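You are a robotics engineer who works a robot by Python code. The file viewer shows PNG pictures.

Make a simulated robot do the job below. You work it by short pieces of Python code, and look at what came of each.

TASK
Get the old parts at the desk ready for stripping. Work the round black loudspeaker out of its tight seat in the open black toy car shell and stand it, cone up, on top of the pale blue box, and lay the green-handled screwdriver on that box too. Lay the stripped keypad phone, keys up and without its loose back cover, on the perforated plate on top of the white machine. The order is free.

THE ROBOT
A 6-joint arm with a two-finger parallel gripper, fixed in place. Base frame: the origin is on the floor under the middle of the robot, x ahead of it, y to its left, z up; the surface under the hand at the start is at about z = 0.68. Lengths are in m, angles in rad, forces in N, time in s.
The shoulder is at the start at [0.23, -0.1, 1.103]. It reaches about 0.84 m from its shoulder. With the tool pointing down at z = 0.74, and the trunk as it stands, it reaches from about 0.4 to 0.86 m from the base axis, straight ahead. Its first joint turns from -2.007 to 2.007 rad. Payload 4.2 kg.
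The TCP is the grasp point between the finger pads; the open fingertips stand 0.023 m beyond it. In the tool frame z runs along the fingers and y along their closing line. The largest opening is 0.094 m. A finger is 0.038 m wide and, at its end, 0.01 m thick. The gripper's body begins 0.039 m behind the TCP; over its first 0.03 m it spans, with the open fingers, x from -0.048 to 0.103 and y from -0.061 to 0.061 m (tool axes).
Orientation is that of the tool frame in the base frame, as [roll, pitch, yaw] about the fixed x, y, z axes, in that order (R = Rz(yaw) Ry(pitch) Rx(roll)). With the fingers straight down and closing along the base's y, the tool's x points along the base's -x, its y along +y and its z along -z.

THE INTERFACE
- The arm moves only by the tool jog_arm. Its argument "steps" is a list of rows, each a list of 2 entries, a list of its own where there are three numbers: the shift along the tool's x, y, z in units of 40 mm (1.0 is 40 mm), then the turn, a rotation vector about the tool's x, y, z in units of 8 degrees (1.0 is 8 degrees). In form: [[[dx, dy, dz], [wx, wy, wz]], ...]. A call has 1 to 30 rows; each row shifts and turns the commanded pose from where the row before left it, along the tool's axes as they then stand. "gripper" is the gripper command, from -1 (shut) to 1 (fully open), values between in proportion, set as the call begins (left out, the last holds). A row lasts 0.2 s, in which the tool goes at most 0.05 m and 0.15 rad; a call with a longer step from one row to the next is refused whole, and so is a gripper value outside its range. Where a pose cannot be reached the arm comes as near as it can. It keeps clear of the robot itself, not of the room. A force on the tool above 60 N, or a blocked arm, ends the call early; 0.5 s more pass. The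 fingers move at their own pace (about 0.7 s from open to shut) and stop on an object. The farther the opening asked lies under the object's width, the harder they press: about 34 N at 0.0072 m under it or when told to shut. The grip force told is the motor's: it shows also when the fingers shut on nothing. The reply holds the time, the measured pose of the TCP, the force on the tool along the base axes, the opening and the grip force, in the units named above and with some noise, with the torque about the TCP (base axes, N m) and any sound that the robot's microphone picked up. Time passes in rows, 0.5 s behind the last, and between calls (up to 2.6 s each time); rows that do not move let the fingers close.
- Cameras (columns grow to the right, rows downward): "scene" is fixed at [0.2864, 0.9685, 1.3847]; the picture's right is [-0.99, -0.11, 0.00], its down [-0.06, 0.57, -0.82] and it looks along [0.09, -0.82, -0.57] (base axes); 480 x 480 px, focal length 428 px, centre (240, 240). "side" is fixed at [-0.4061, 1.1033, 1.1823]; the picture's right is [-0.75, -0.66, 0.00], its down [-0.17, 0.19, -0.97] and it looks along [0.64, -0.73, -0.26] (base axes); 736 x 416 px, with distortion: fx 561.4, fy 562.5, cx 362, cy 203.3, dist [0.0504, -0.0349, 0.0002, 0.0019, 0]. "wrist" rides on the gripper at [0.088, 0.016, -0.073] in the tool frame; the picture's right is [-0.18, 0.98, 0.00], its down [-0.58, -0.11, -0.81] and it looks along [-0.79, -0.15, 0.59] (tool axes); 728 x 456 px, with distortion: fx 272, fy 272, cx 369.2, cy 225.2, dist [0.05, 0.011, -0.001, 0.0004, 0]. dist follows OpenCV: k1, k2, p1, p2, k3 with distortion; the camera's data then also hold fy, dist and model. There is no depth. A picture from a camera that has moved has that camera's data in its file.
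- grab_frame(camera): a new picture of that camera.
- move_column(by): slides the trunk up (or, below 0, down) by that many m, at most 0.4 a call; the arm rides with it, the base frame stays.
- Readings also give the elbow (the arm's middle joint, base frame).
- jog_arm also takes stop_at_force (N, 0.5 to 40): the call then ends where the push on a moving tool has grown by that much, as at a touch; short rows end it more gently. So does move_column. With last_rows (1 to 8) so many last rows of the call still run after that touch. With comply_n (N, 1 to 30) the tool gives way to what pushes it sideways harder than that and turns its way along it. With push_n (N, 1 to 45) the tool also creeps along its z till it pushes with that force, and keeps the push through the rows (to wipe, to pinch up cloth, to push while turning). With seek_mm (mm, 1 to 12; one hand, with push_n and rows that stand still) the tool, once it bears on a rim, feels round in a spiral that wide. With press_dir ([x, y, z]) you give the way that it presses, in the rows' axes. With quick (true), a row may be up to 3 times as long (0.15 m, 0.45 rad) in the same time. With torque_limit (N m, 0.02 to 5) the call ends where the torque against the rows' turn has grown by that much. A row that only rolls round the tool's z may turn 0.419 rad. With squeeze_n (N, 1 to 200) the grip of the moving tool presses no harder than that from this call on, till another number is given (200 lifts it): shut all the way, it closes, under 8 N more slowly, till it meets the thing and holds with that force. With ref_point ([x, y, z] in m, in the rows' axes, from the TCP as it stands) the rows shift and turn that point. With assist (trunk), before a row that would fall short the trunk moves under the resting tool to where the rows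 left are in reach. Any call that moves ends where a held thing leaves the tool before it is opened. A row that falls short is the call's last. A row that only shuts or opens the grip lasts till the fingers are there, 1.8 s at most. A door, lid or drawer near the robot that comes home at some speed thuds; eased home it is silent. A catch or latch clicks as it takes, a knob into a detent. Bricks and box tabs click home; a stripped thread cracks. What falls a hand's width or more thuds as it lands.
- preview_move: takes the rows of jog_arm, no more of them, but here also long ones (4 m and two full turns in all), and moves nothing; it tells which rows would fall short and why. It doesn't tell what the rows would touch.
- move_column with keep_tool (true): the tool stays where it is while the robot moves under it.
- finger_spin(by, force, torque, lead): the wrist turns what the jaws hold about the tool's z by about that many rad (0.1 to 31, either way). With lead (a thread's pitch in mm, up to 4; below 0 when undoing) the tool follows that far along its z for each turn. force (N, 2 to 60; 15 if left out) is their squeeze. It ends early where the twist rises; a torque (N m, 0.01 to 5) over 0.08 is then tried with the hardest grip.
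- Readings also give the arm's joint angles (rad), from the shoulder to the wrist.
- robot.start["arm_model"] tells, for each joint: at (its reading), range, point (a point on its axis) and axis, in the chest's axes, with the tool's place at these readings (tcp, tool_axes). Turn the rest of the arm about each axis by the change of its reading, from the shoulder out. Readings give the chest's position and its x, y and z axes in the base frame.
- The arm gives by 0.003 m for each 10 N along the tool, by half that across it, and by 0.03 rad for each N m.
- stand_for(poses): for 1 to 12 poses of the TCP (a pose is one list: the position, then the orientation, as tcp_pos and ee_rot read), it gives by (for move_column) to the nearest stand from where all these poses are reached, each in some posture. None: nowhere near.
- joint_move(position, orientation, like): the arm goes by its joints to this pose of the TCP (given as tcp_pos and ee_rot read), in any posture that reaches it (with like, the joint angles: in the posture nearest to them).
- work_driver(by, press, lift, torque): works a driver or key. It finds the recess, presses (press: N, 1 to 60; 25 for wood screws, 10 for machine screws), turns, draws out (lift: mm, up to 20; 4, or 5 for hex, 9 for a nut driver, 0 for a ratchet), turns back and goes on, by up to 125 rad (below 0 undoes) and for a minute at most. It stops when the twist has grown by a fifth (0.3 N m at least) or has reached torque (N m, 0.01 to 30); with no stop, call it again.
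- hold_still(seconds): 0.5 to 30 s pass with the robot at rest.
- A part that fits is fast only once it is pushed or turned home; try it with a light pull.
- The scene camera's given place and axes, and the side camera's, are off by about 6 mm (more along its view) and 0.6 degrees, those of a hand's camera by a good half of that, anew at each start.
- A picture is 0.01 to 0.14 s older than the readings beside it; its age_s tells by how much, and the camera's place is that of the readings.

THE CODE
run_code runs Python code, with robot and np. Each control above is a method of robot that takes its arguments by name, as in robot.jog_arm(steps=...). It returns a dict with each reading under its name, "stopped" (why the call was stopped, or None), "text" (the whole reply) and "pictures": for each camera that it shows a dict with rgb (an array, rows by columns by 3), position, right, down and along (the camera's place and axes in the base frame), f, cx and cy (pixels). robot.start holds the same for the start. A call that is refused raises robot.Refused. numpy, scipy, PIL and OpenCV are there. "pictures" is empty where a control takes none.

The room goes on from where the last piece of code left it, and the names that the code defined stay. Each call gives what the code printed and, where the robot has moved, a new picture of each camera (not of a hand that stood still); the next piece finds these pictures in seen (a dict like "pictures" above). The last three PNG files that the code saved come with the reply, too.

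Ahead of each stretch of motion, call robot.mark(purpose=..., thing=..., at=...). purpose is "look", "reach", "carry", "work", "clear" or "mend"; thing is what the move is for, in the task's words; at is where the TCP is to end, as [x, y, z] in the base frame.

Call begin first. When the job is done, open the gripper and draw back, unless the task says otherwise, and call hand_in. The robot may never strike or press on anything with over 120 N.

Request:
begin()

```text
The code runs in /workdir/runs/start0.
time: 0.0
tcp_pos: [0.3322, 0.2356, 1.0766]
ee_rot: [3.141, 0.0, -3.14]
force: [0.5, 0.2, 0.2]
wrist_torque: [0.03, 0.05, -0.03]
finger_gap: 0.094
grasp_force: 0.1
joint angles: [-1.276, 0.187, 0.0, 2.143, 0.0, 0.812, 1.276]
elbow: [0.2601, -0.0037, 1.4398]
trunk travel left (down, up): [-0.698, 0.292]
chest position: [0.2303, 0.0008, 1.1026]
chest axes: [[1.0, -0.0002, 0.0], [0.0002, 1.0, 0.0], [0.0, 0.0, 1.0]]
at 0 s; pictures: scene, wrist, side
```

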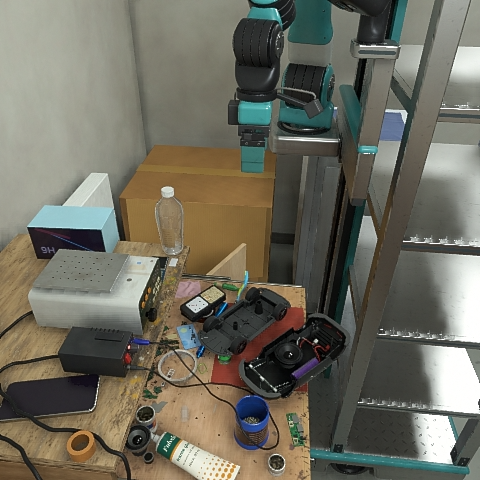

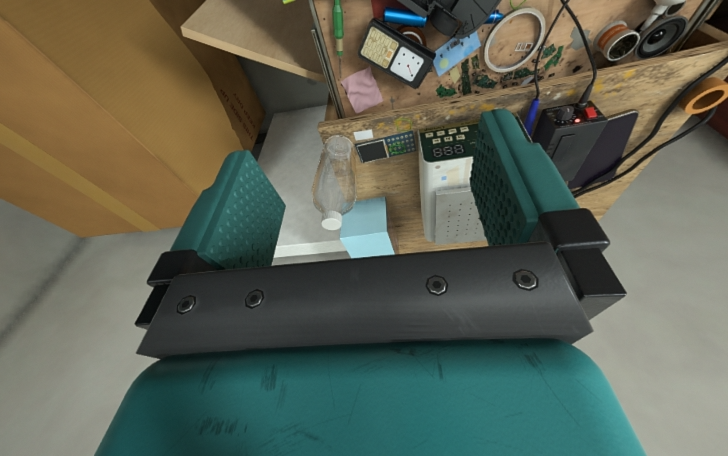

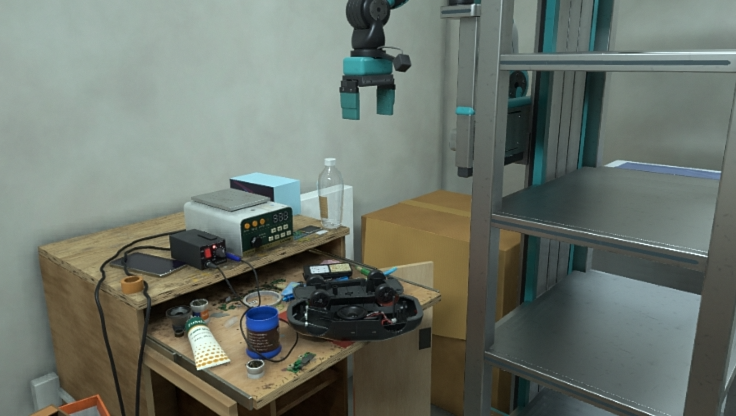

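```python
import cv2, json
from PIL import Image
S=robot.start
print({k:v for k,v in S.items() if k not in('pictures',)})
for k,p in S['pictures'].items():
    print(k,{a:b for a,b in p.items() if a!='rgb'})
def crop(p,box,sc,name):
    im=Image.fromarray(p['rgb'] if isinstance(p,dict) else p).crop(box)
    im=im.resize((int(im.width*sc),int(im.height*sc)),Image.BICUBIC); im.save(name)
P0=S['pictures']
crop(P0['scene'],(150,250,370,420),5,'a.png')
crop(P0['side'],(240,230,460,380),5,'b.png')
crop(P0['wrist'],(280,0,580,260),4,'c.png')
```

```text
{'stopped': None, 'text': 'time: 0.0\ntcp_pos: [0.3322, 0.2356, 1.0766]\nee_rot: [3.141, 0.0, -3.14]\nforce: [0.5, 0.2, 0.2]\nwrist_torque: [0.03, 0.05, -0.03]\nfinger_gap: 0.094\ngrasp_force: 0.1\njoint angles: [-1.276, 0.187, 0.0, 2.143, 0.0, 0.812, 1.276]\nelbow: [0.2601, -0.0037, 1.4398]\ntrunk travel left (down, up): [-0.698, 0.292]\nchest position: [0.2303, 0.0008, 1.1026]\nchest axes: [[1.0, -0.0002, 0.0], [0.0002, 1.0, 0.0], [0.0, 0.0, 1.0]]', 'time': 0.0, 'tcp_pos': [0.3322, 0.2356, 1.0766], 'ee_rot': [3.141, 0.0, -3.14], 'force': [0.5, 0.2, 0.2], 'wrist_torque': [0.03, 0.05, -0.03], 'finger_gap': 0.094, 'grasp_force': 0.1, 'joint angles': [-1.276, 0.187, 0.0, 2.143, 0.0, 0.812, 1.276], 'elbow': [0.2601, -0.0037, 1.4398], 'trunk travel left (down, up)': [-0.698, 0.292], 'chest position': [0.2303, 0.0008, 1.1026], 'chest axes': [[1.0, -0.0002, 0.0], [0.0002, 1.0, 0.0], [0.0, 0.0, 1.0]], 'arm_model': {'at': [-1.27601, 0.18675, 0.0, 2.14274, 0.0, 0.81193, 1.27601], 'range': [[-1.95477, 1.95477], [-0.31416, 2.70526], [0.0, 0.0], [0.03491, 2.56563], [-1.46608, 1.46608], [-2.00713, 2.00713], [-3.00197, 3.00197]], 'point': [[0.0, -0.1, -0.0999], [0.0, -0.1, 0.0001], [0.0056, -0.0813, 0.1032], [0.0292, -0.0035, 0.337], [0.0859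, 0.1831, 0.2024], [0.1019, 0.2359, 0.1501], [0.1019, 0.2359, 0.0801]], 'axis': [[0.0, 0.0, -1.0], [-0.9569, 0.2905, 0.0], [0.0, 0.0, 0.0], [-0.9569, 0.2905, 0.0], [-0.1998, -0.6584, -0.7257], [-0.9569, 0.2905, 0.0], [0.0001, 0.0001, -1.0]], 'slides': [False, False, False, False, False, False, False], 'tcp': [0.1019, 0.2359, -0.0269], 'tool_axes': [[-1.0, 0.0, -0.0001], [0.0, 1.0, 0.0001], [0.0001, 0.0001, -1.0]]}}
scene {'position': array([0.2864, 0.9685, 1.3847]), 'right': array([-0.9942, -0.1079,  0.    ]), 'down': array([-0.0616,  0.5672, -0.8212]), 'along': array([ 0.0886, -0.8164, -0.5706]), 'f': 427.5, 'cx': 240.0, 'cy': 240.0, 'age_s': 0.031}
wrist {'position': array([0.2438, 0.2517, 1.1489]), 'right': array([1.856e-01, 9.827e-01, 4.000e-04]), 'down': array([ 0.5812, -0.1101,  0.8063]), 'along': array([ 0.7924, -0.1495, -0.5915]), 'f': 272.0, 'cx': 369.2, 'cy': 225.2, 'fy': 272.0, 'dist': array([ 0.05  ,  0.011 , -0.001 ,  0.0004,  0.    ]), 'model': 'radial', 'age_s': 0.037}
side {'position': array([-0.4061,  1.1033,  1.1823]), 'right': array([-0.7518, -0.6594,  0.    ]), 'down': array([-0.1703,  0.1942, -0.9661]), 'along': array([ 0.637 , -0.7263, -0.2583]), 'f': 561.4, 'cx': 362.0, 'cy': 203.3, 'fy': 562.5, 'dist': array([ 0.0504, -0.0349,  0.0002,  0.0019,  0.    ]), 'model': 'radial', 'age_s': 0.032}
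at 0 s; pictures: a.png, b.png, c.png
```

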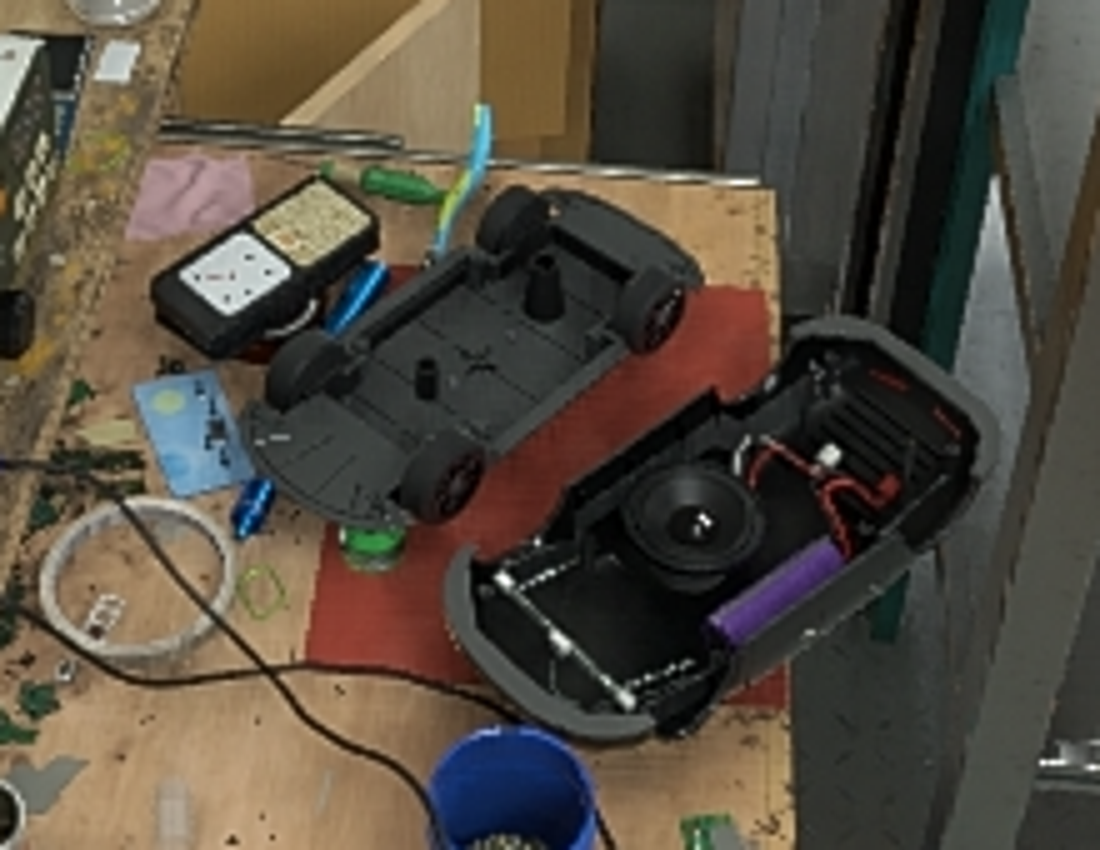

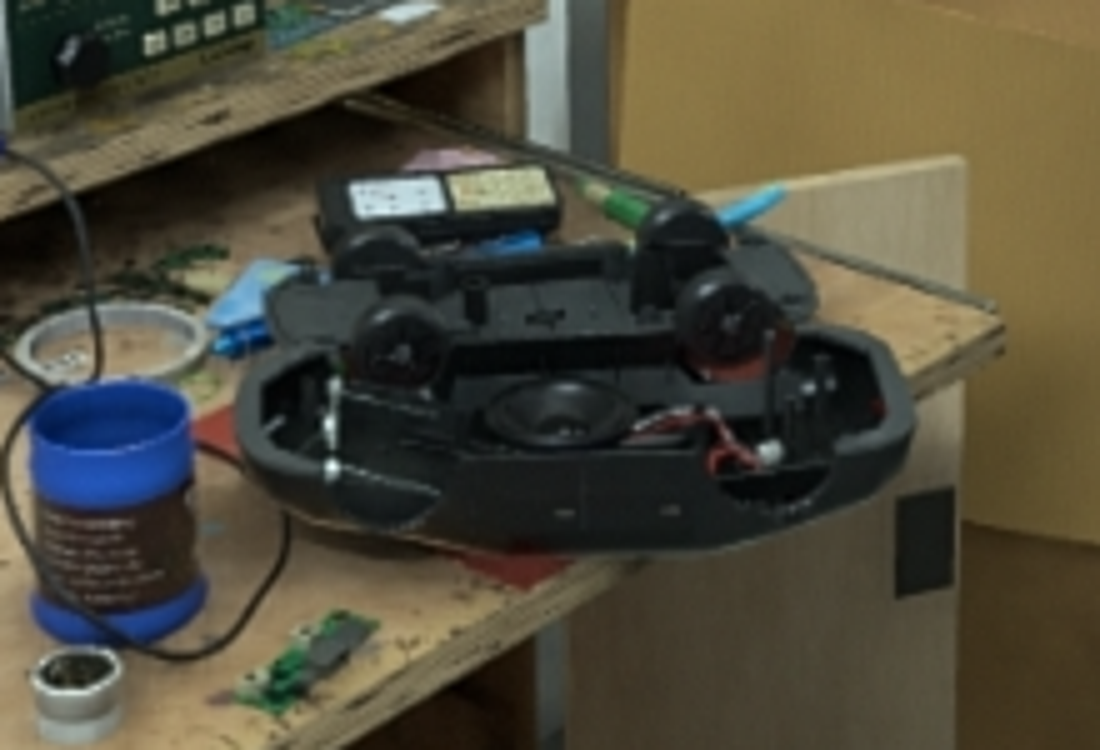

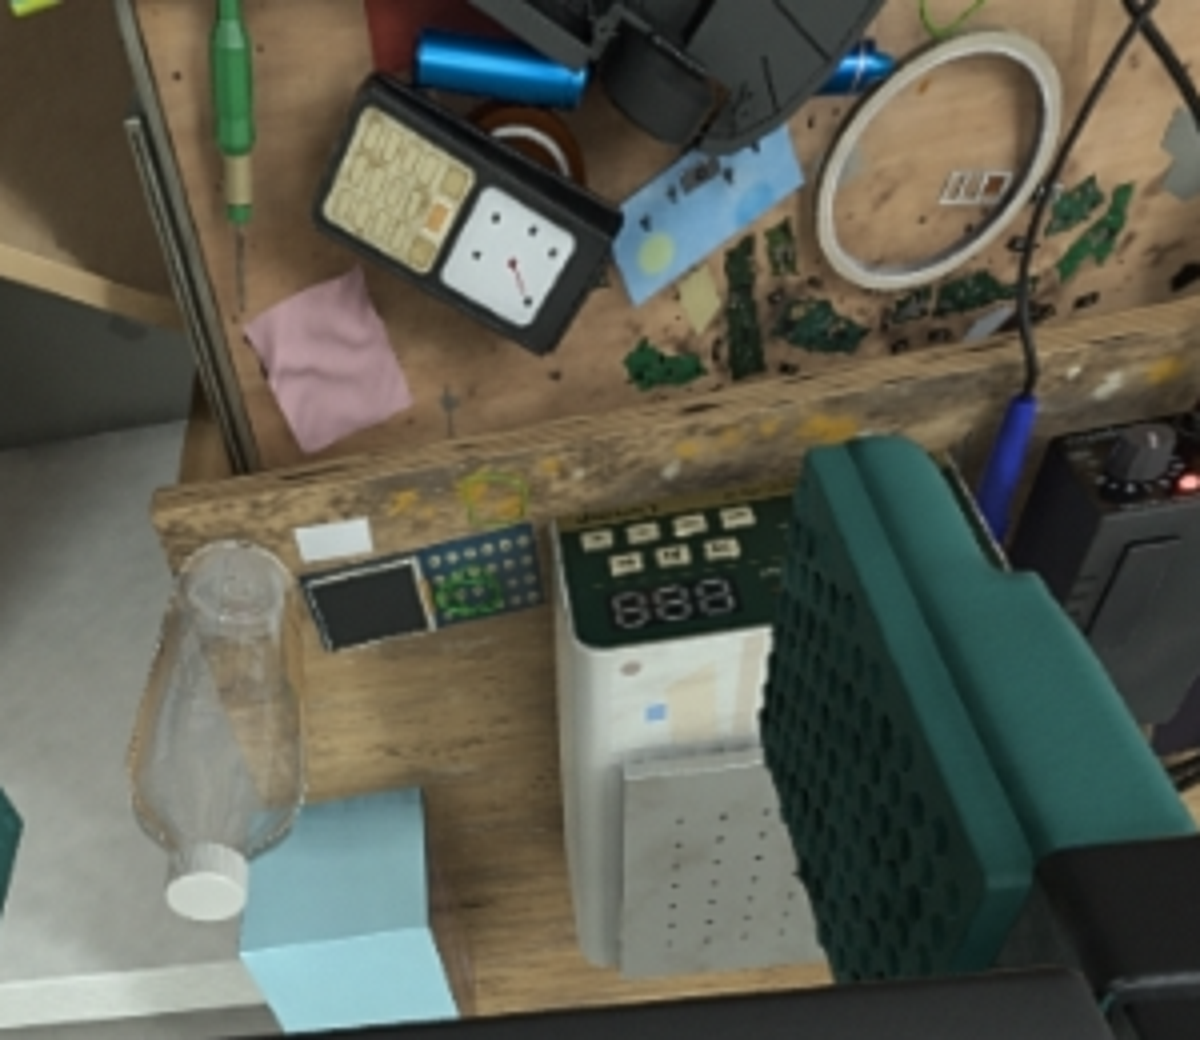

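```python
from scipy.spatial.transform import Rotation as Rot
def getp(r,cam):
    return r['pictures'][cam] if 'pictures' in r else r
def avg(cam,n=8):
    ps=[robot.grab_frame(camera=cam) for i in range(n)]
    ps=[getp(p,cam) for p in ps]
    p=dict(ps[-1]); p['rgb']=np.clip(np.mean([q['rgb'].astype(float) for q in ps],0)+.5,0,255).astype(np.uint8)
    for k in('position','right','down','along'): p[k]=np.mean([q[k] for q in ps],0)
    return p
def Kof(p):
    K=np.array([[p['f'],0,p['cx']],[0,p.get('fy',p['f']),p['cy']],[0,0,1.]])
    return K,np.array(p.get('dist',np.zeros(5)),float)
def Rof(p):
    R=np.array([p['right'],p['down'],p['along']],float)
    u,s,vt=np.linalg.svd(R); return u@vt
def ray(p,uv):
    K,d=Kof(p)
    x=cv2.undistortPointsIter(np.array([[uv]],float),K,d,None,None,(3,50,1e-9))[0,0]
    v=Rof(p).T@np.array([x[0],x[1],1]); return np.array(p['position'],float),v/np.linalg.norm(v)
def proj(p,X):
    K,d=Kof(p); X=np.atleast_2d(np.array(X,float))
    Xc=(X-p['position'])@Rof(p).T
    return cv2.projectPoints(Xc,np.zeros(3),np.zeros(3),K,d)[0][:,0]
def onz(p,uv,z):
    o,v=ray(p,uv); return o+v*(z-o[2])/v[2]
def tri(*obs):
    A=np.zeros((3,3));b=np.zeros(3); rs=[]
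    for p,uv in obs:
        o,v=ray(p,uv); M=np.eye(3)-np.outer(v,v); A+=M;b+=M@o; rs.append((o,M))
    X=np.linalg.solve(A,b)
    return X,[float(np.linalg.norm(M@(X-o))) for o,M in rs]
np.set_printoptions(precision=4,suppress=True)
A0={c:avg(c,10) for c in('scene','side','wrist')}
def gam(a,g=0.6): return (255*(a/255.)**g).astype(np.uint8)
crop(A0['scene'],(10,170,210,350),5,'a.png')
crop(A0['side'],(160,140,380,290),5,'b.png')
crop(gam(A0['scene']['rgb']),(230,300,360,410),8,'c.png')
```

```text
at 0 s; pictures: a.png, b.png, c.png
```

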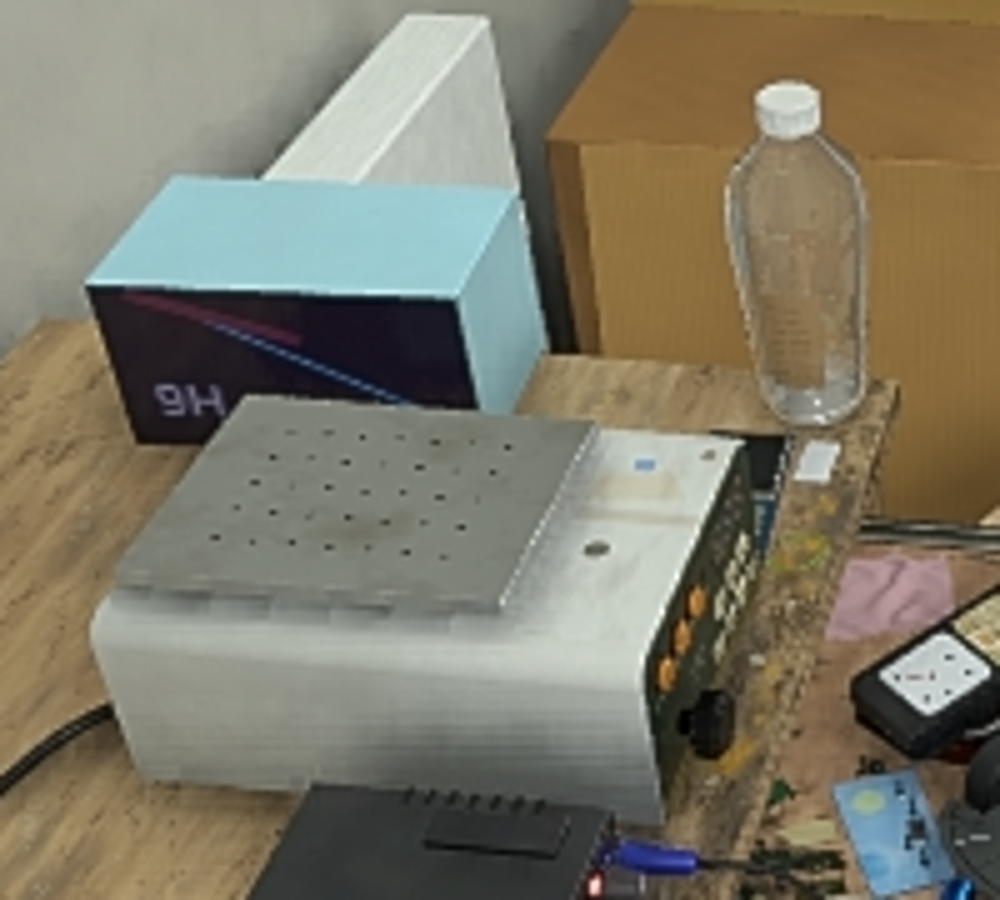

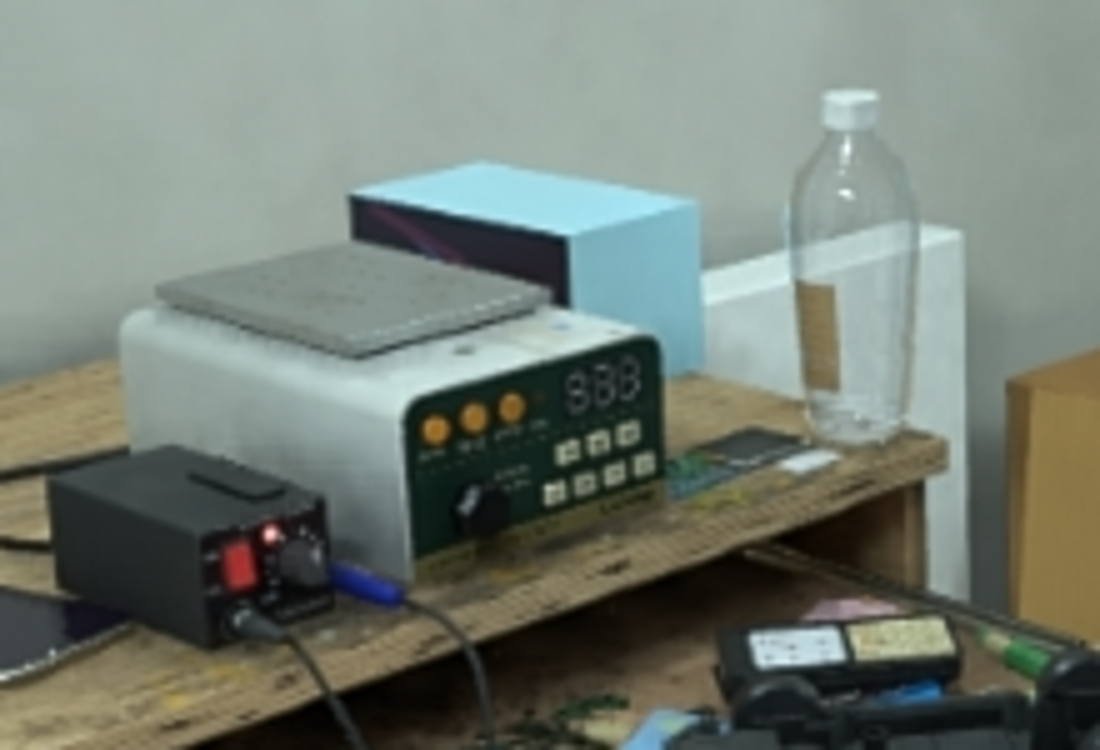

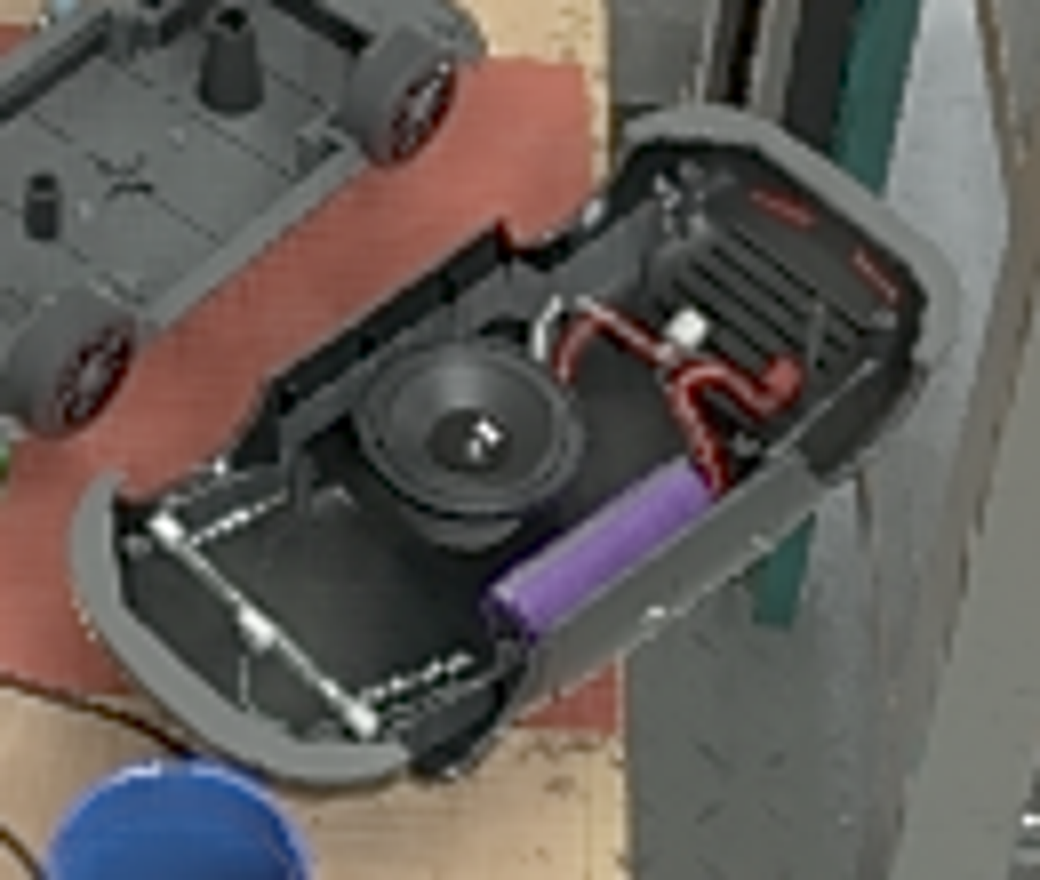

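```python
sc,sd,wr=A0['scene'],A0['side'],A0['wrist']
def C(x0,y0,s): return lambda X,Y:(x0+X/s,y0+Y/s)
a1=C(10,170,5); b1=C(160,140,5); a2=C(150,250,5); b2=C(240,230,5); w1=C(280,0,4); a3=C(230,300,8)
pts={
'box_fl':[(sc,a1(86,285)),(sd,b1(349,194))],
'box_fr':[(sc,a1(457,297)),(sd,b1(570,235)),(wr,w1(430,926))],
'box_br':[(sc,a1(519,191)),(sd,b1(698,201)),(wr,w1(241,953))],
'box_bl':[(sc,a1(173,177)),(sd,b1(480,162))],
'pl_fl':[(sc,a1(113,583)),(sd,b1(155,288))],
'pl_fr':[(sc,a1(500,603)),(sd,b1(353,343))],
'pl_br':[(sc,a1(595,422)),(sd,b1(551,290)),(wr,w1(624,783))],
'pl_bl':[(sc,a1(245,396)),(sd,b1(345,240)),(wr,w1(622,977))],
'cap':[(sc,a1(787,97)),(sd,b1(851,94)),(wr,w1(206,896))],
'sticker':[(sc,a1(645,464)),(sd,b1(562,326)),(wr,w1(656,712))],
'label':[(sc,a1(818,461)),(sd,b1(809,461)),(wr,w1(333,540))],
'spk':[(sc,a2(692,517)),(sd,b2(560,413))],
'keys':[(sc,a2(311,221)),(sd,b2(500,189)),(wr,w1(397,188))],
'disp':[(sc,a2(236,273)),(sd,b2(396,197)),(wr,w1(509,256))],
'conn':[(sc,a2(828,458)),(sd,b2(768,452))],
'sd_neck':[(sc,a2(326,170)),(sd,b2(578,184)),(wr,w1(238,212))],
'tipblue':[(sc,a2(482,105)),(sd,b2(785,190))],
'corner':[(sc,a2(776,188)),(sd,b2(1003,316))],
'ring':[(sc,a2(137,577)),(sd,b2(110,342)),(wr,w1(940,160))],
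'ax1':[(sc,a2(503,579)),(sd,b2(334,385))],
'ax2':[(sc,a2(627,700)),(sd,b2(333,468))],
'cup':[(sc,(252.5,409)),(sd,b2(110,415))],
}
for k,o in pts.items(): print(k,*tri(*o))
```

```text
box_fl [0.8587 0.2085 0.8505] [0.0022471125324521873, 0.002247112532452099]
box_fr [0.6794 0.2051 0.8519] [0.0053845114766456655, 0.0013199496967603909, 0.006580670696042788]
box_br [0.6861 0.1094 0.8515] [0.004195056844529682, 0.0026132234624142627, 0.006641515144068411]
box_bl [0.8635 0.1147 0.853 ] [0.002145102835683975, 0.002145102835683861]
pl_fl [0.7397 0.4051 0.8542] [0.0006606825315173715, 0.0006606825315176003]
pl_fr [0.5911 0.401  0.8542] [0.001199315804154431, 0.0011993158041544885]
pl_br [0.5851 0.2955 0.8572] [0.004751777252892537, 0.0006984061498958714, 0.005371340247542862]
pl_bl [0.7365 0.2969 0.857 ] [0.0057570120262853955, 0.0034251701812717905, 0.007094562563816753]
cap [0.5352 0.1448 0.9314] [0.004089005873618727, 0.003758007431057755, 0.0075136132063267054]
sticker [0.5607 0.3089 0.8469] [0.005777321861082285, 0.00137734354073243, 0.0068330783639859866]
label [0.5238 0.1896 0.7607] [0.0063418609809572845, 0.0018021673547327362, 0.007940501930389214]
spk [0.2513 0.3841 0.7072] [0.0013748204191835255, 0.0013748204191833511]
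keys [0.4235 0.2333 0.7084] [0.008609563358169427, 0.0006145613729426571, 0.009092151184772702]
disp [0.4526 0.2713 0.7082] [0.007792029880718558, 0.000599640121183426, 0.008227812590874626]
conn [0.1933 0.3307 0.69  ] [0.0016963570993526864, 0.0016963570993527408]
sd_neck [0.4273 0.1736 0.6908] [0.007172554085127041, 0.0026254813064101167, 0.009396274633061768]
tipblue [0.363  0.1013 0.6837] [0.0019337281019363784, 0.0019337281019365798]
corner [0.2109 0.1435 0.6776] [0.00202375266408144, 0.0020237526640815746]
ring [0.4629 0.4281 0.6886] [0.008722691497823893, 0.0003499425735284186, 0.009003915765913221]
ax1 [0.3244 0.4302 0.7137] [0.0003833022416744386, 0.00038330224167453837]
ax2 [0.2743 0.4787 0.7139] [0.0004362294736243582, 0.00043622947362433127]
cup [0.3117 0.5464 0.7484] [0.0008988006335289077, 0.0008988006335289648]
at 0 s; pictures: none, as the robot has not moved
```

```python
crop(sc,(215,90,325,185),10,'a.png')
crop(sd,(325,45,425,130),10,'b.png')
crop(wr,(130,90,640,370),2.6,'c.png')
def Tof(r):
    return np.array(r['tcp_pos'],float),Rot.from_euler('xyz',r['ee_rot']).as_matrix()
p0,R0=Tof(S)
for sx in(1,-1):
  for sy in(1,-1):
    for t in(0,0.01):
      X=p0+R0@np.array([sx*.019,sy*(.047+t),.023])
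      print(sx,sy,t,(proj(sc,X)[0]-(215,90))*10,(proj(sd,X)[0]-(325,45))*10,(proj(wr,X)[0]-(130,90))*2.6)
```

```text
1 1 0 [519.9437 823.7061] [372.556  767.2314] [913.2309  81.9936]
1 1 0.01 [516.7947 848.8824] [338.3296 771.8703] [986.7979  68.8265]
1 -1 0 [546.5075 611.3291] [673.4051 726.3349] [330.8991 176.4542]
1 -1 0.01 [549.0463 591.0312] [703.3517 722.2524] [275.9318 184.4895]
-1 1 0 [304.6982 813.6159] [227.9028 752.2691] [884.2053 258.3227]
-1 1 0.01 [299.2075 838.5699] [193.4786 756.6963] [940.0759 251.0528]
-1 -1 0 [351.0368 603.0184] [530.8554 713.1796] [424.1968 316.3711]
-1 -1 0.01 [355.4675 582.8815] [561.0475 709.2715] [379.971  321.7837]
at 0 s; pictures: a.png, b.png, c.png
```

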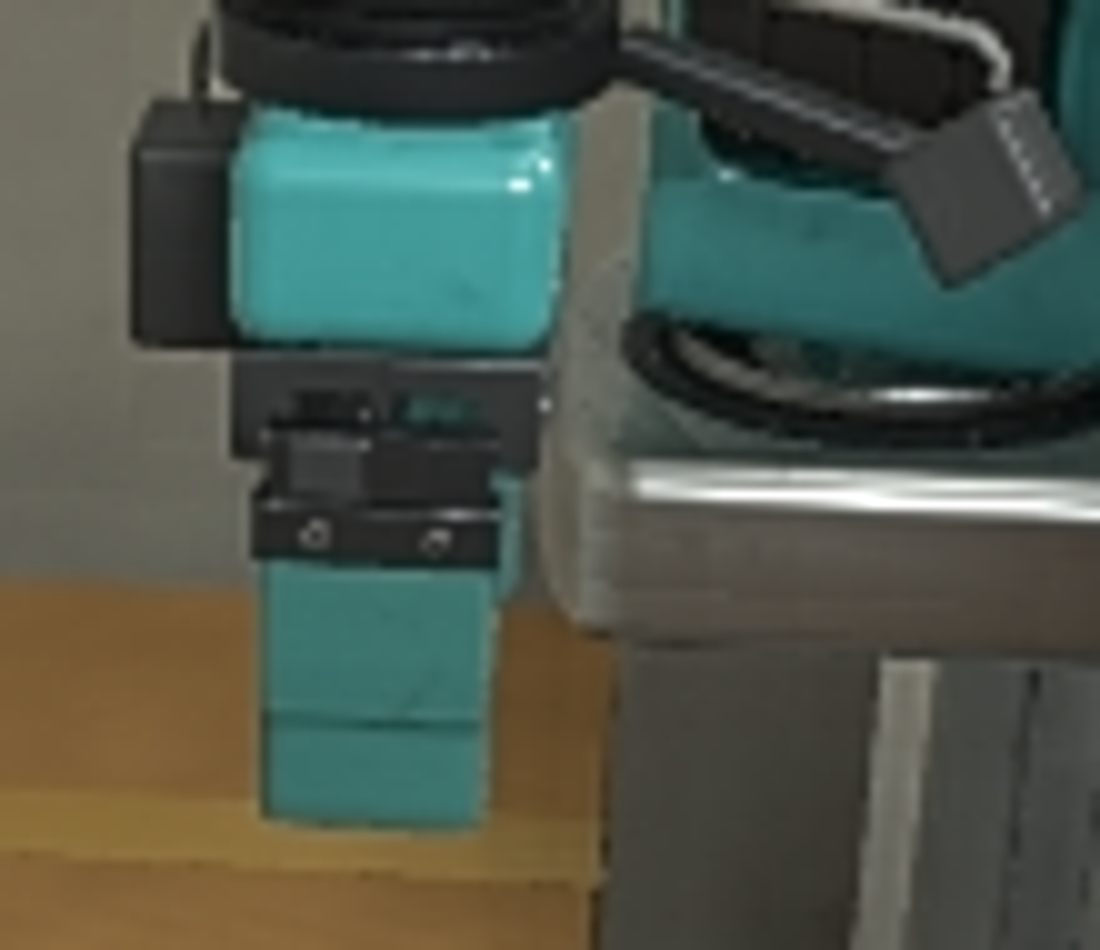

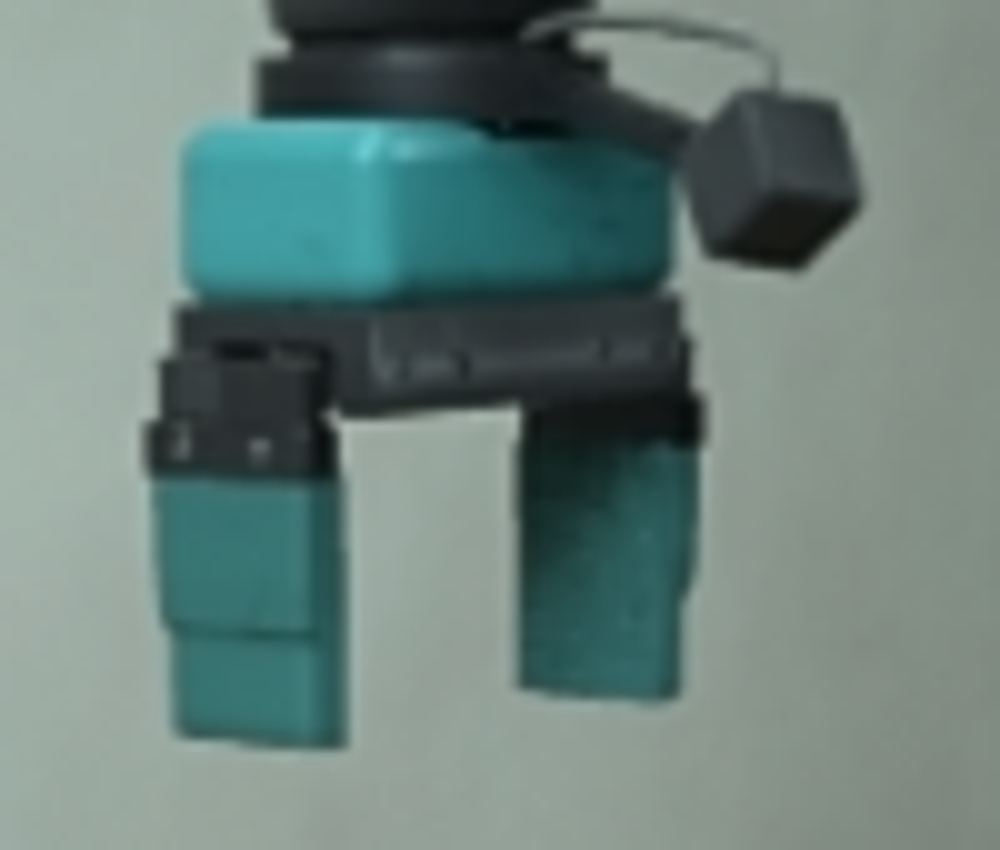

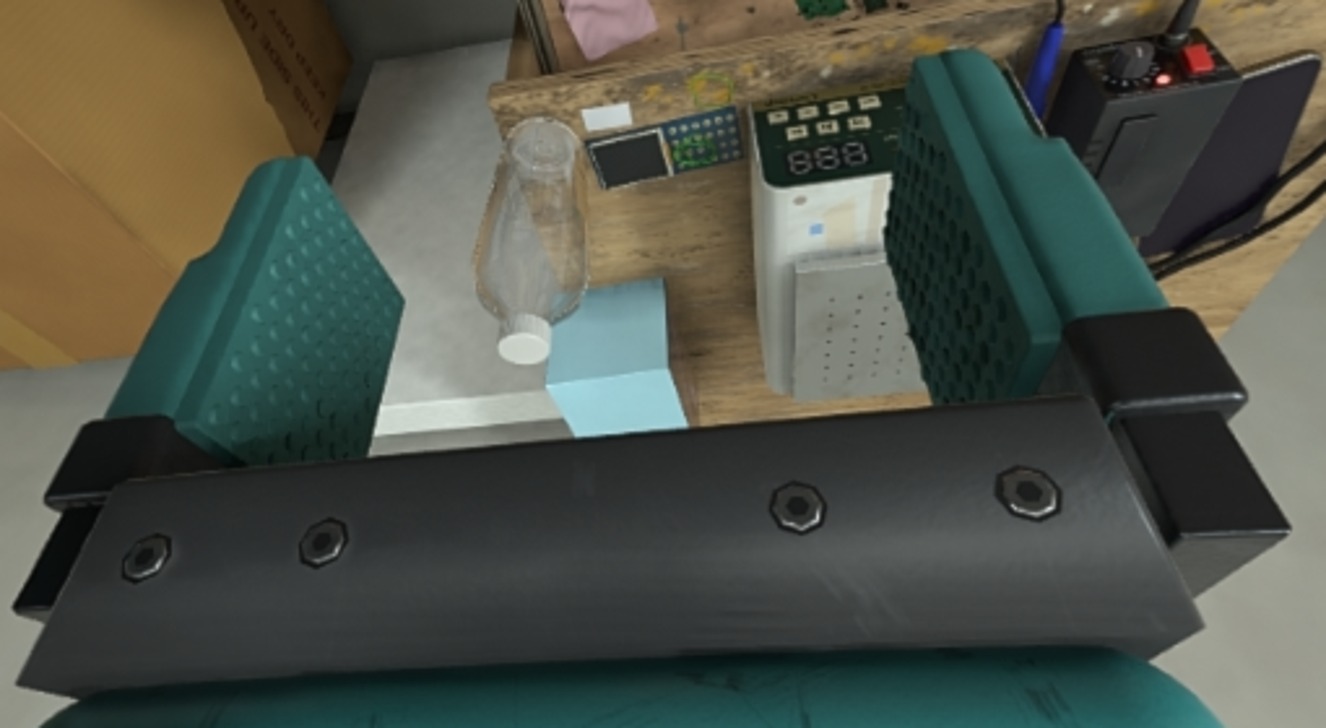

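```python
from scipy.optimize import least_squares
def kind(p): return {480:0,416:1,456:2}[p['rgb'].shape[0]]
COR=np.zeros((3,6))
def corr(p,c=None):
    c=COR[kind(p)] if c is None else c[kind(p)]
    R=Rof(p); q=dict(p)
    q['position']=np.array(p['position'])+R.T@c[:3]
    R2=Rot.from_rotvec(c[3:]).as_matrix()@R
    q['right'],q['down'],q['along']=R2
    return q
fa=C(215,90,10);fb=C(325,45,10);fw=C(130,90,2.6)
def FT(sx,sy,t,p=p0,R=R0,g=.094): return p+R@np.array([sx*.019,sy*(g/2+t),.023])
known=[(sc,fa(484,830),FT(1,1,.009)),(sc,fa(262,822),FT(-1,1,.009)),(sc,fa(516,597),FT(1,-1,0)),
(sd,fb(350,748),FT(1,1,0)),(sd,fb(173,738),FT(-1,1,.009)),(sd,fb(516,690),FT(-1,-1,0)),(sd,fb(682,700),FT(1,-1,.009)),
(wr,fw(914,57),FT(1,1,0)),(wr,fw(309,155),FT(1,-1,0)),(wr,fw(406,300),FT(-1,-1,0)),(wr,fw(883,240),FT(-1,1,0))]
def BA(pts,known,verbose=True):
    global COR
    ks=list(pts); X0=np.array([tri(*[(corr(p),uv) for p,uv in pts[k]])[0] for k in ks])
    def res(x):
        c=x[:18].reshape(3,6); X=x[18:].reshape(-1,3); cache={}
        def cp(p):
            if id(p) not in cache: cache[id(p)]=corr(p,c)
            return cache[id(p)]
        r=[(c/np.array([[.004,.004,.007,.007,.007,.007]]*2+[[.0025,.0025,.004,.004,.004,.004]])).ravel()]
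        for i,k in enumerate(ks):
            for p,uv in pts[k]: r.append((proj(cp(p),X[i])[0]-uv)/.6)
        for p,uv,Xk in known: r.append((proj(cp(p),Xk)[0]-uv)/(1.2 if kind(p)==2 else .6))
        return np.concatenate(r)
    s=least_squares(res,np.r_[COR.ravel(),X0.ravel()],loss='soft_l1',x_scale=.005)
    COR=s.x[:18].reshape(3,6); X=s.x[18:].reshape(-1,3)
    print(COR)
    if verbose:
        for i,k in enumerate(ks): print(k,X[i],[np.round(proj(corr(p),X[i])[0]-uv,1).tolist() for p,uv in pts[k]])
        print([np.round(proj(corr(p),Xk)[0]-uv,1).tolist() for p,uv,Xk in known])
    return dict(zip(ks,X))
W=BA(pts,known)
crop(wr,(290,0,450,120),7,'a.png')
crop(sc,(170,262,270,335),11,'b.png')
crop(sd,(295,252,410,300),10,'c.png')
```

```text
[[ 0.0011  0.0017 -0.0028  0.0021 -0.0079  0.007 ]
 [ 0.0024  0.0006  0.0024  0.0026 -0.0002 -0.0072]
 [ 0.0018  0.002   0.0043  0.0026 -0.0004  0.0004]]
box_fl [0.8439 0.2163 0.8503] [[-0.0, 0.1], [0.1, -0.1]]
box_fr [0.6729 0.2079 0.8523] [[0.1, -0.0], [-0.5, -0.2], [-0.2, -0.2]]
box_br [0.6784 0.1137 0.8523] [[-0.1, -0.3], [-0.1, -0.0], [0.0, -0.3]]
box_bl [0.849  0.1229 0.8521] [[-0.1, 0.1], [0.1, -0.1]]
pl_fl [0.7272 0.411  0.8547] [[0.2, -0.5], [-0.6, 0.5]]
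pl_fr [0.5807 0.406  0.8544] [[0.0, -0.1], [-0.0, 0.0]]
pl_br [0.5805 0.2966 0.8571] [[-0.2, -0.3], [-0.3, -0.4], [-0.1, -1.0]]
pl_bl [0.7296 0.2976 0.857 ] [[-0.3, 0.1], [1.3, 0.1], [0.2, 0.1]]
cap [0.5293 0.1482 0.9312] [[0.3, -0.0], [-0.1, 0.4], [-0.0, 0.3]]
sticker [0.5566 0.3097 0.8466] [[-0.1, 0.1], [0.1, -0.2], [-0.0, -0.1]]
label [0.5199 0.1916 0.7604] [[-0.2, 0.1], [0.1, -0.2], [-0.0, -0.1]]
spk [0.2418 0.3918 0.7107] [[0.1, -0.3], [-0.2, 0.2]]
keys [0.4204 0.2348 0.7071] [[0.5, 0.5], [-0.1, -0.2], [-0.1, 0.2]]
disp [0.4498 0.2726 0.7073] [[0.0, 0.2], [-0.3, -0.2], [-0.2, -0.1]]
conn [0.1841 0.3394 0.6938] [[0.1, -0.1], [-0.1, 0.1]]
sd_neck [0.4243 0.1743 0.6889] [[-0.0, -0.4], [0.8, 0.4], [0.4, 0.1]]
tipblue [0.352  0.1114 0.686 ] [[0.1, -0.2], [-0.1, 0.1]]
corner [0.2013 0.1539 0.6807] [[-0.0, 0.1], [0.0, -0.0]]
ring [0.4598 0.429  0.6878] [[0.8, 0.1], [-0.0, 0.1], [0.1, 0.4]]
ax1 [0.3145 0.4373 0.717 ] [[-0.1, 0.3], [0.2, -0.2]]
ax2 [0.2648 0.4855 0.7176] [[0.0, -0.1], [-0.1, 0.1]]
cup [0.3023 0.552  0.7516] [[-0.1, 0.3], [0.3, -0.2]]
[[-0.3, 0.2], [0.2, -0.2], [-0.4, 0.2], [0.3, -0.1], [0.4, -0.0], [-0.4, 0.2], [0.0, 0.1], [-0.1, -1.3], [-0.4, -0.1], [1.2, 1.3], [0.0, 0.9]]
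at 0 s; pictures: a.png, b.png, c.png
```

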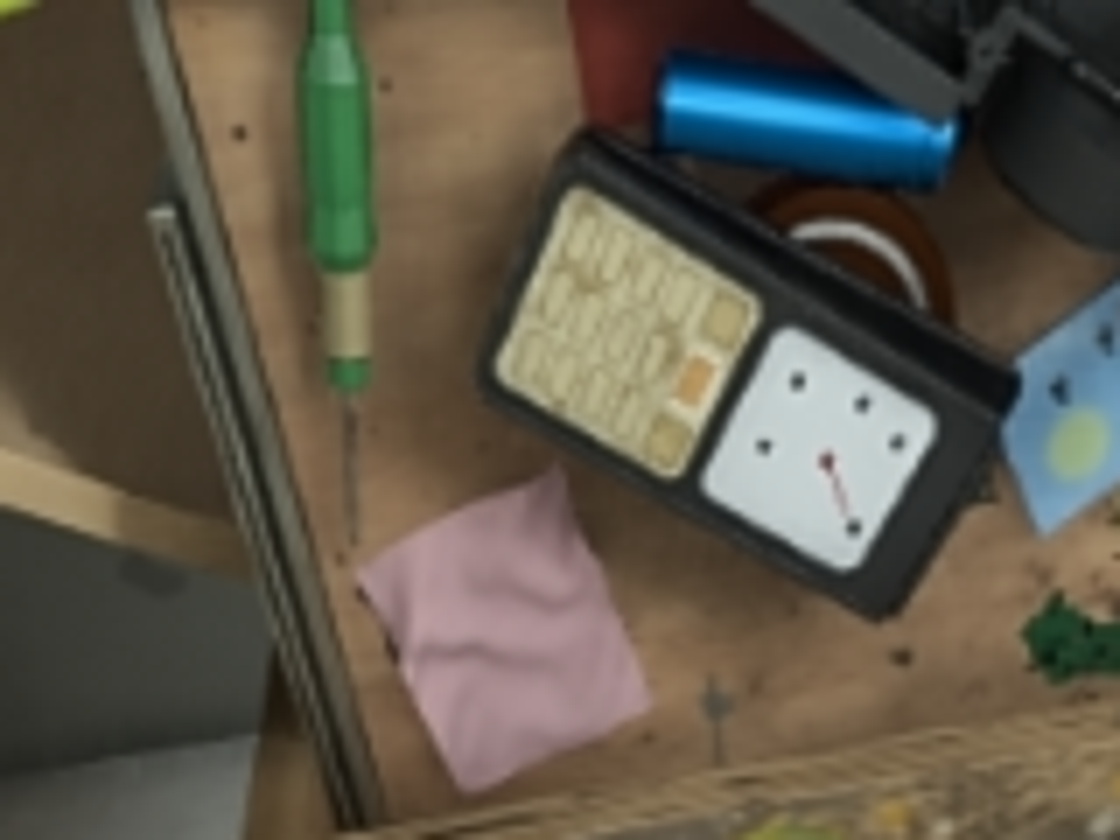

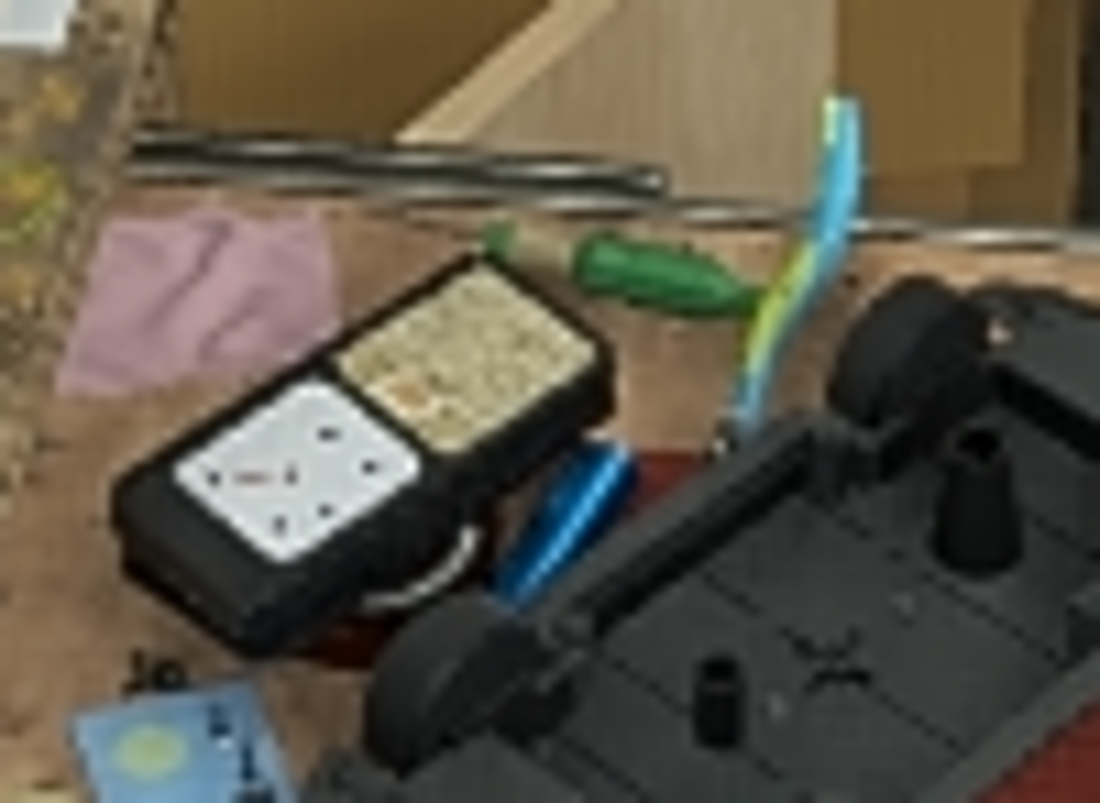

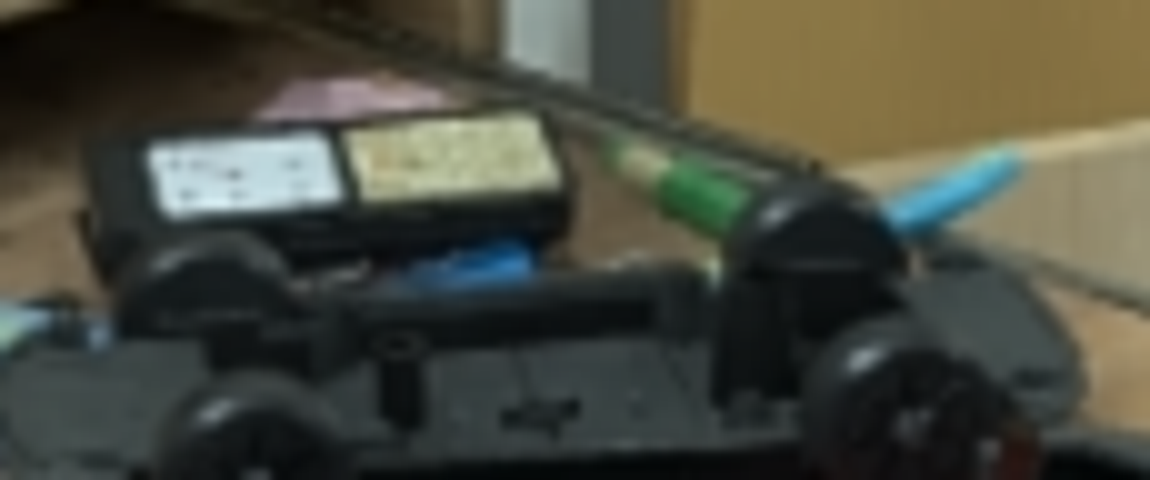

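```python
cw=C(290,0,7); cs=C(170,262,11); cd=C(295,252,10)
def T(*o): return tri(*[(corr(p),uv) for p,uv in o])
def Z(p,uv,z): return onz(corr(p),uv,z)
print('sd tip',Z(wr,cw(354,545),.686),'neck',Z(wr,cw(348,392),.687),'handle start',Z(wr,cw(343,270),.687),'handle end',Z(wr,cw(333,35),.687))
print('w',Z(wr,cw(299,140),.687),Z(wr,cw(374,140),.687))
print('scene handle',Z(sc,cs(580,258),.687),Z(sc,cs(720,290),.687),Z(sc,cs(760,300),.687))
print('brush',Z(sc,cs(745,420),.688),Z(sc,cs(775,320),.69),Z(sc,cs(835,220),.69))
print('rail',T((wr,cw(162,212)),(sc,cs(663,182))),Z(wr,cw(165,0),.686),Z(wr,cw(385,820),.686))
for n,a,b,c in [('c1',(582,150),(608,348),(570,195)),('c2',(475,385),(478,252),(540,108)),('c3',(880,622),(108,495),(82,138)),('c4',(1005,420),(245,622),None)]:
    print(n,T((wr,cw(*a)),(sc,cs(*b))),Z(wr,cw(*a),.707),Z(sc,cs(*b),.707))
for n,a,b in [('d',(827,461),(291,475)),('d',(797,381),(372,467)),('d',(853,527),(213,479)),('d',(897,442),(279,524)),('o',(696,381),(408,395))]:
    print(n,T((wr,cw(*a)),(sc,cs(*b))))
print('cloth',T((wr,cw(651,707)),(sc,cs(56,391))),T((wr,cw(357,578)),(sc,cs(320,210))))
print('blue tube',Z(wr,cw(660,105),.688),Z(wr,cw(950,145),.688))
print('bar',T((sc,(368,149)),(sd,(465,110))),T((sc,(357,203)),(sd,(464,176))))
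```

```text
sd tip [0.46   0.1651 0.686 ] neck [0.4287 0.1727 0.687 ] handle start [0.4068 0.1779 0.687 ] handle end [0.3702 0.1866 0.687 ]
w [0.3843 0.1754 0.687 ] [0.387  0.1901 0.687 ]
scene handle [0.405  0.1768 0.687 ] [0.3725 0.1839 0.687 ] [0.3632 0.1862 0.687 ]
brush [0.3622 0.2262 0.688 ] [0.3589 0.1957 0.69  ] [0.3489 0.1606 0.69  ]
rail (array([0.391 , 0.1437, 0.6834]), [0.000771310266980866, 0.0007713102669807995]) [0.36   0.1566 0.686 ] [0.5286 0.1543 0.686 ]
c1 (array([0.39  , 0.2314, 0.7098]), [0.0011474944916721433, 0.0011474944916721912]) [0.3897 0.2315 0.707 ] [0.3916 0.2278 0.707 ]
c2 (array([0.4235, 0.2029, 0.7094]), [5.821366240054985e-06, 5.821366239999542e-06]) [0.4244 0.2027 0.707 ] [0.424  0.2003 0.707 ]
c3 (array([0.4883, 0.2839, 0.7075]), [0.0008886242083276647, 0.000888624208327703]) [0.4895 0.2838 0.707 ] [0.4875 0.284  0.707 ]
c4 (array([0.4539, 0.312 , 0.7028]), [0.0003283204172430117, 0.00032832041724311294]) [0.4523 0.3114 0.707 ] [0.4525 0.3163 0.707 ]
d (array([0.4519, 0.2741, 0.7076]), [0.0006726930565714412, 0.0006726930565713823])
d (array([0.4358, 0.269 , 0.7067]), [0.0005985254845987199, 0.0005985254845987554])
d (array([0.4666, 0.2787, 0.7087]), [1.042537241972336e-05, 1.0425372419904156e-05])
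d (array([0.4513, 0.2889, 0.7078]), [0.0003857031116218524, 0.00038570311162194535])
o (array([0.4315, 0.2482, 0.7081]), [0.00030918789407448073, 0.0003091878940744249])
cloth (array([0.5136, 0.2278, 0.6817]), [9.973823185396623e-05, 9.973823185411361e-05]) (array([0.4674, 0.1637, 0.6842]), [0.0007043991732741735, 0.0007043991732741003])
blue tube [0.3917 0.2468 0.688 ] [0.4091 0.3024 0.688 ]
bar (array([0.1258, 0.2118, 1.0765]), [0.0011037535001091837, 0.001103753500109226]) (array([0.1258, 0.2038, 0.956 ]), [0.0007644152030952857, 0.0007644152030952903])
at 0 s; pictures: none, as the robot has not moved
```

```python
from scipy.spatial.transform import Slerp
last=S
def Rdown(yaw_deg,tilt=None):
    R=Rot.from_euler('z',yaw_deg,degrees=True).as_matrix()@np.diag([-1.,1,-1])
    if tilt is not None: R=R@Rot.from_rotvec(np.radians(tilt)).as_matrix()
    return R
def gv(w): return float(np.clip(-1+2*w/.094,-1,1))
def show(r):
    print({k:r.get(k) for k in('time','stopped','tcp_pos','ee_rot','force','wrist_torque','finger_gap','grasp_force','joint angles')})
    ex=[l for l in r['text'].split('\n') if l.split(':')[0] not in('time','tcp_pos','ee_rot','force','wrist_torque','finger_gap','grasp_force','joint angles','elbow','trunk travel left (down, up)','chest position','chest axes')]
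    if ex: print(ex)
def rows_of(poses,p,R):
    rows=[]
    for q,Q in poses:
        rows.append([(R.T@(q-p)/.04).tolist(),(np.degrees(Rot.from_matrix(R.T@Q).as_rotvec())/8).tolist()]); p,R=q,Q
    return rows
def plan(wps,v=.035,w=.12,blend=.03,start=None):
    p,R=Tof(last) if start is None else start
    P=[p]+[np.array(a,float) for a,b in wps]; Rs=[R]
    for a,b in wps: Rs.append(Rs[-1] if b is None else b)
    d=[max(np.linalg.norm(P[i+1]-P[i])/v,Rot.from_matrix(Rs[i].T@Rs[i+1]).magnitude()/w,1e-4) for i in range(len(wps))]
    s=np.r_[0,np.cumsum(d)]; L=s[-1]; P=np.array(P); sl=Slerp(s,Rot.from_matrix(Rs))
    n=int(np.ceil(L+1.4)); wt=np.minimum(1,np.minimum(np.arange(1,n+1),np.arange(n,0,-1))/2.3); u=np.cumsum(wt)/wt.sum()*L
    out=[]
    for x in u:
        h=min(blend/v,x,L-x) if len(wps)>1 else 0; xs=np.clip(np.linspace(x-h,x+h,21),0,L)
        out.append((np.array([np.interp(xs,s,P[:,j]).mean() for j in range(3)]),sl(xs).mean().as_matrix()))
    return rows_of(out,p,R),out
def go(wps,v=.035,w=.12,blend=.03,pad=0,start=None,**kw):
    global last
    rows,out=plan(wps,v,w,blend,start)
    rows+= [[[0,0,0],[0,0,0]]]*pad
    last=robot.jog_arm(steps=rows,**kw); show(last); return last
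def prev(wps,**kw):
    rows,out=plan(wps,**kw); r=robot.preview_move(steps=rows); print(len(rows),r['text'])
Rs=Rdown(-13.5)
tgt=[0.392,0.182,0.775]
prev([(tgt,Rs)])
robot.mark(purpose='reach',thing='green-handled screwdriver',at=[0.392,0.182,0.706])
go([(tgt,Rs)],gripper=gv(.03))
A1={c:avg(c,6) for c in('scene','side','wrist')}
crop(A1['wrist'],(200,0,560,280),3.3,'a.png')
```

```text
11 every row is in reach
{'time': 2.7, 'stopped': None, 'tcp_pos': [0.3904, 0.1821, 0.7737], 'ee_rot': [-3.138, 0.002, 2.905], 'force': [0.2, 0.1, 0.4], 'wrist_torque': [-0.02, 0.0, -0.01], 'finger_gap': 0.0302, 'grasp_force': 0.0, 'joint angles': [-1.054, 0.997, 0.0, 2.225, 0.003, -0.077, 1.29]}
["joints allow a turn about the tool's z of: [1.571, -4.189]"]
at 3 s; pictures: scene, wrist, side, a.png
```

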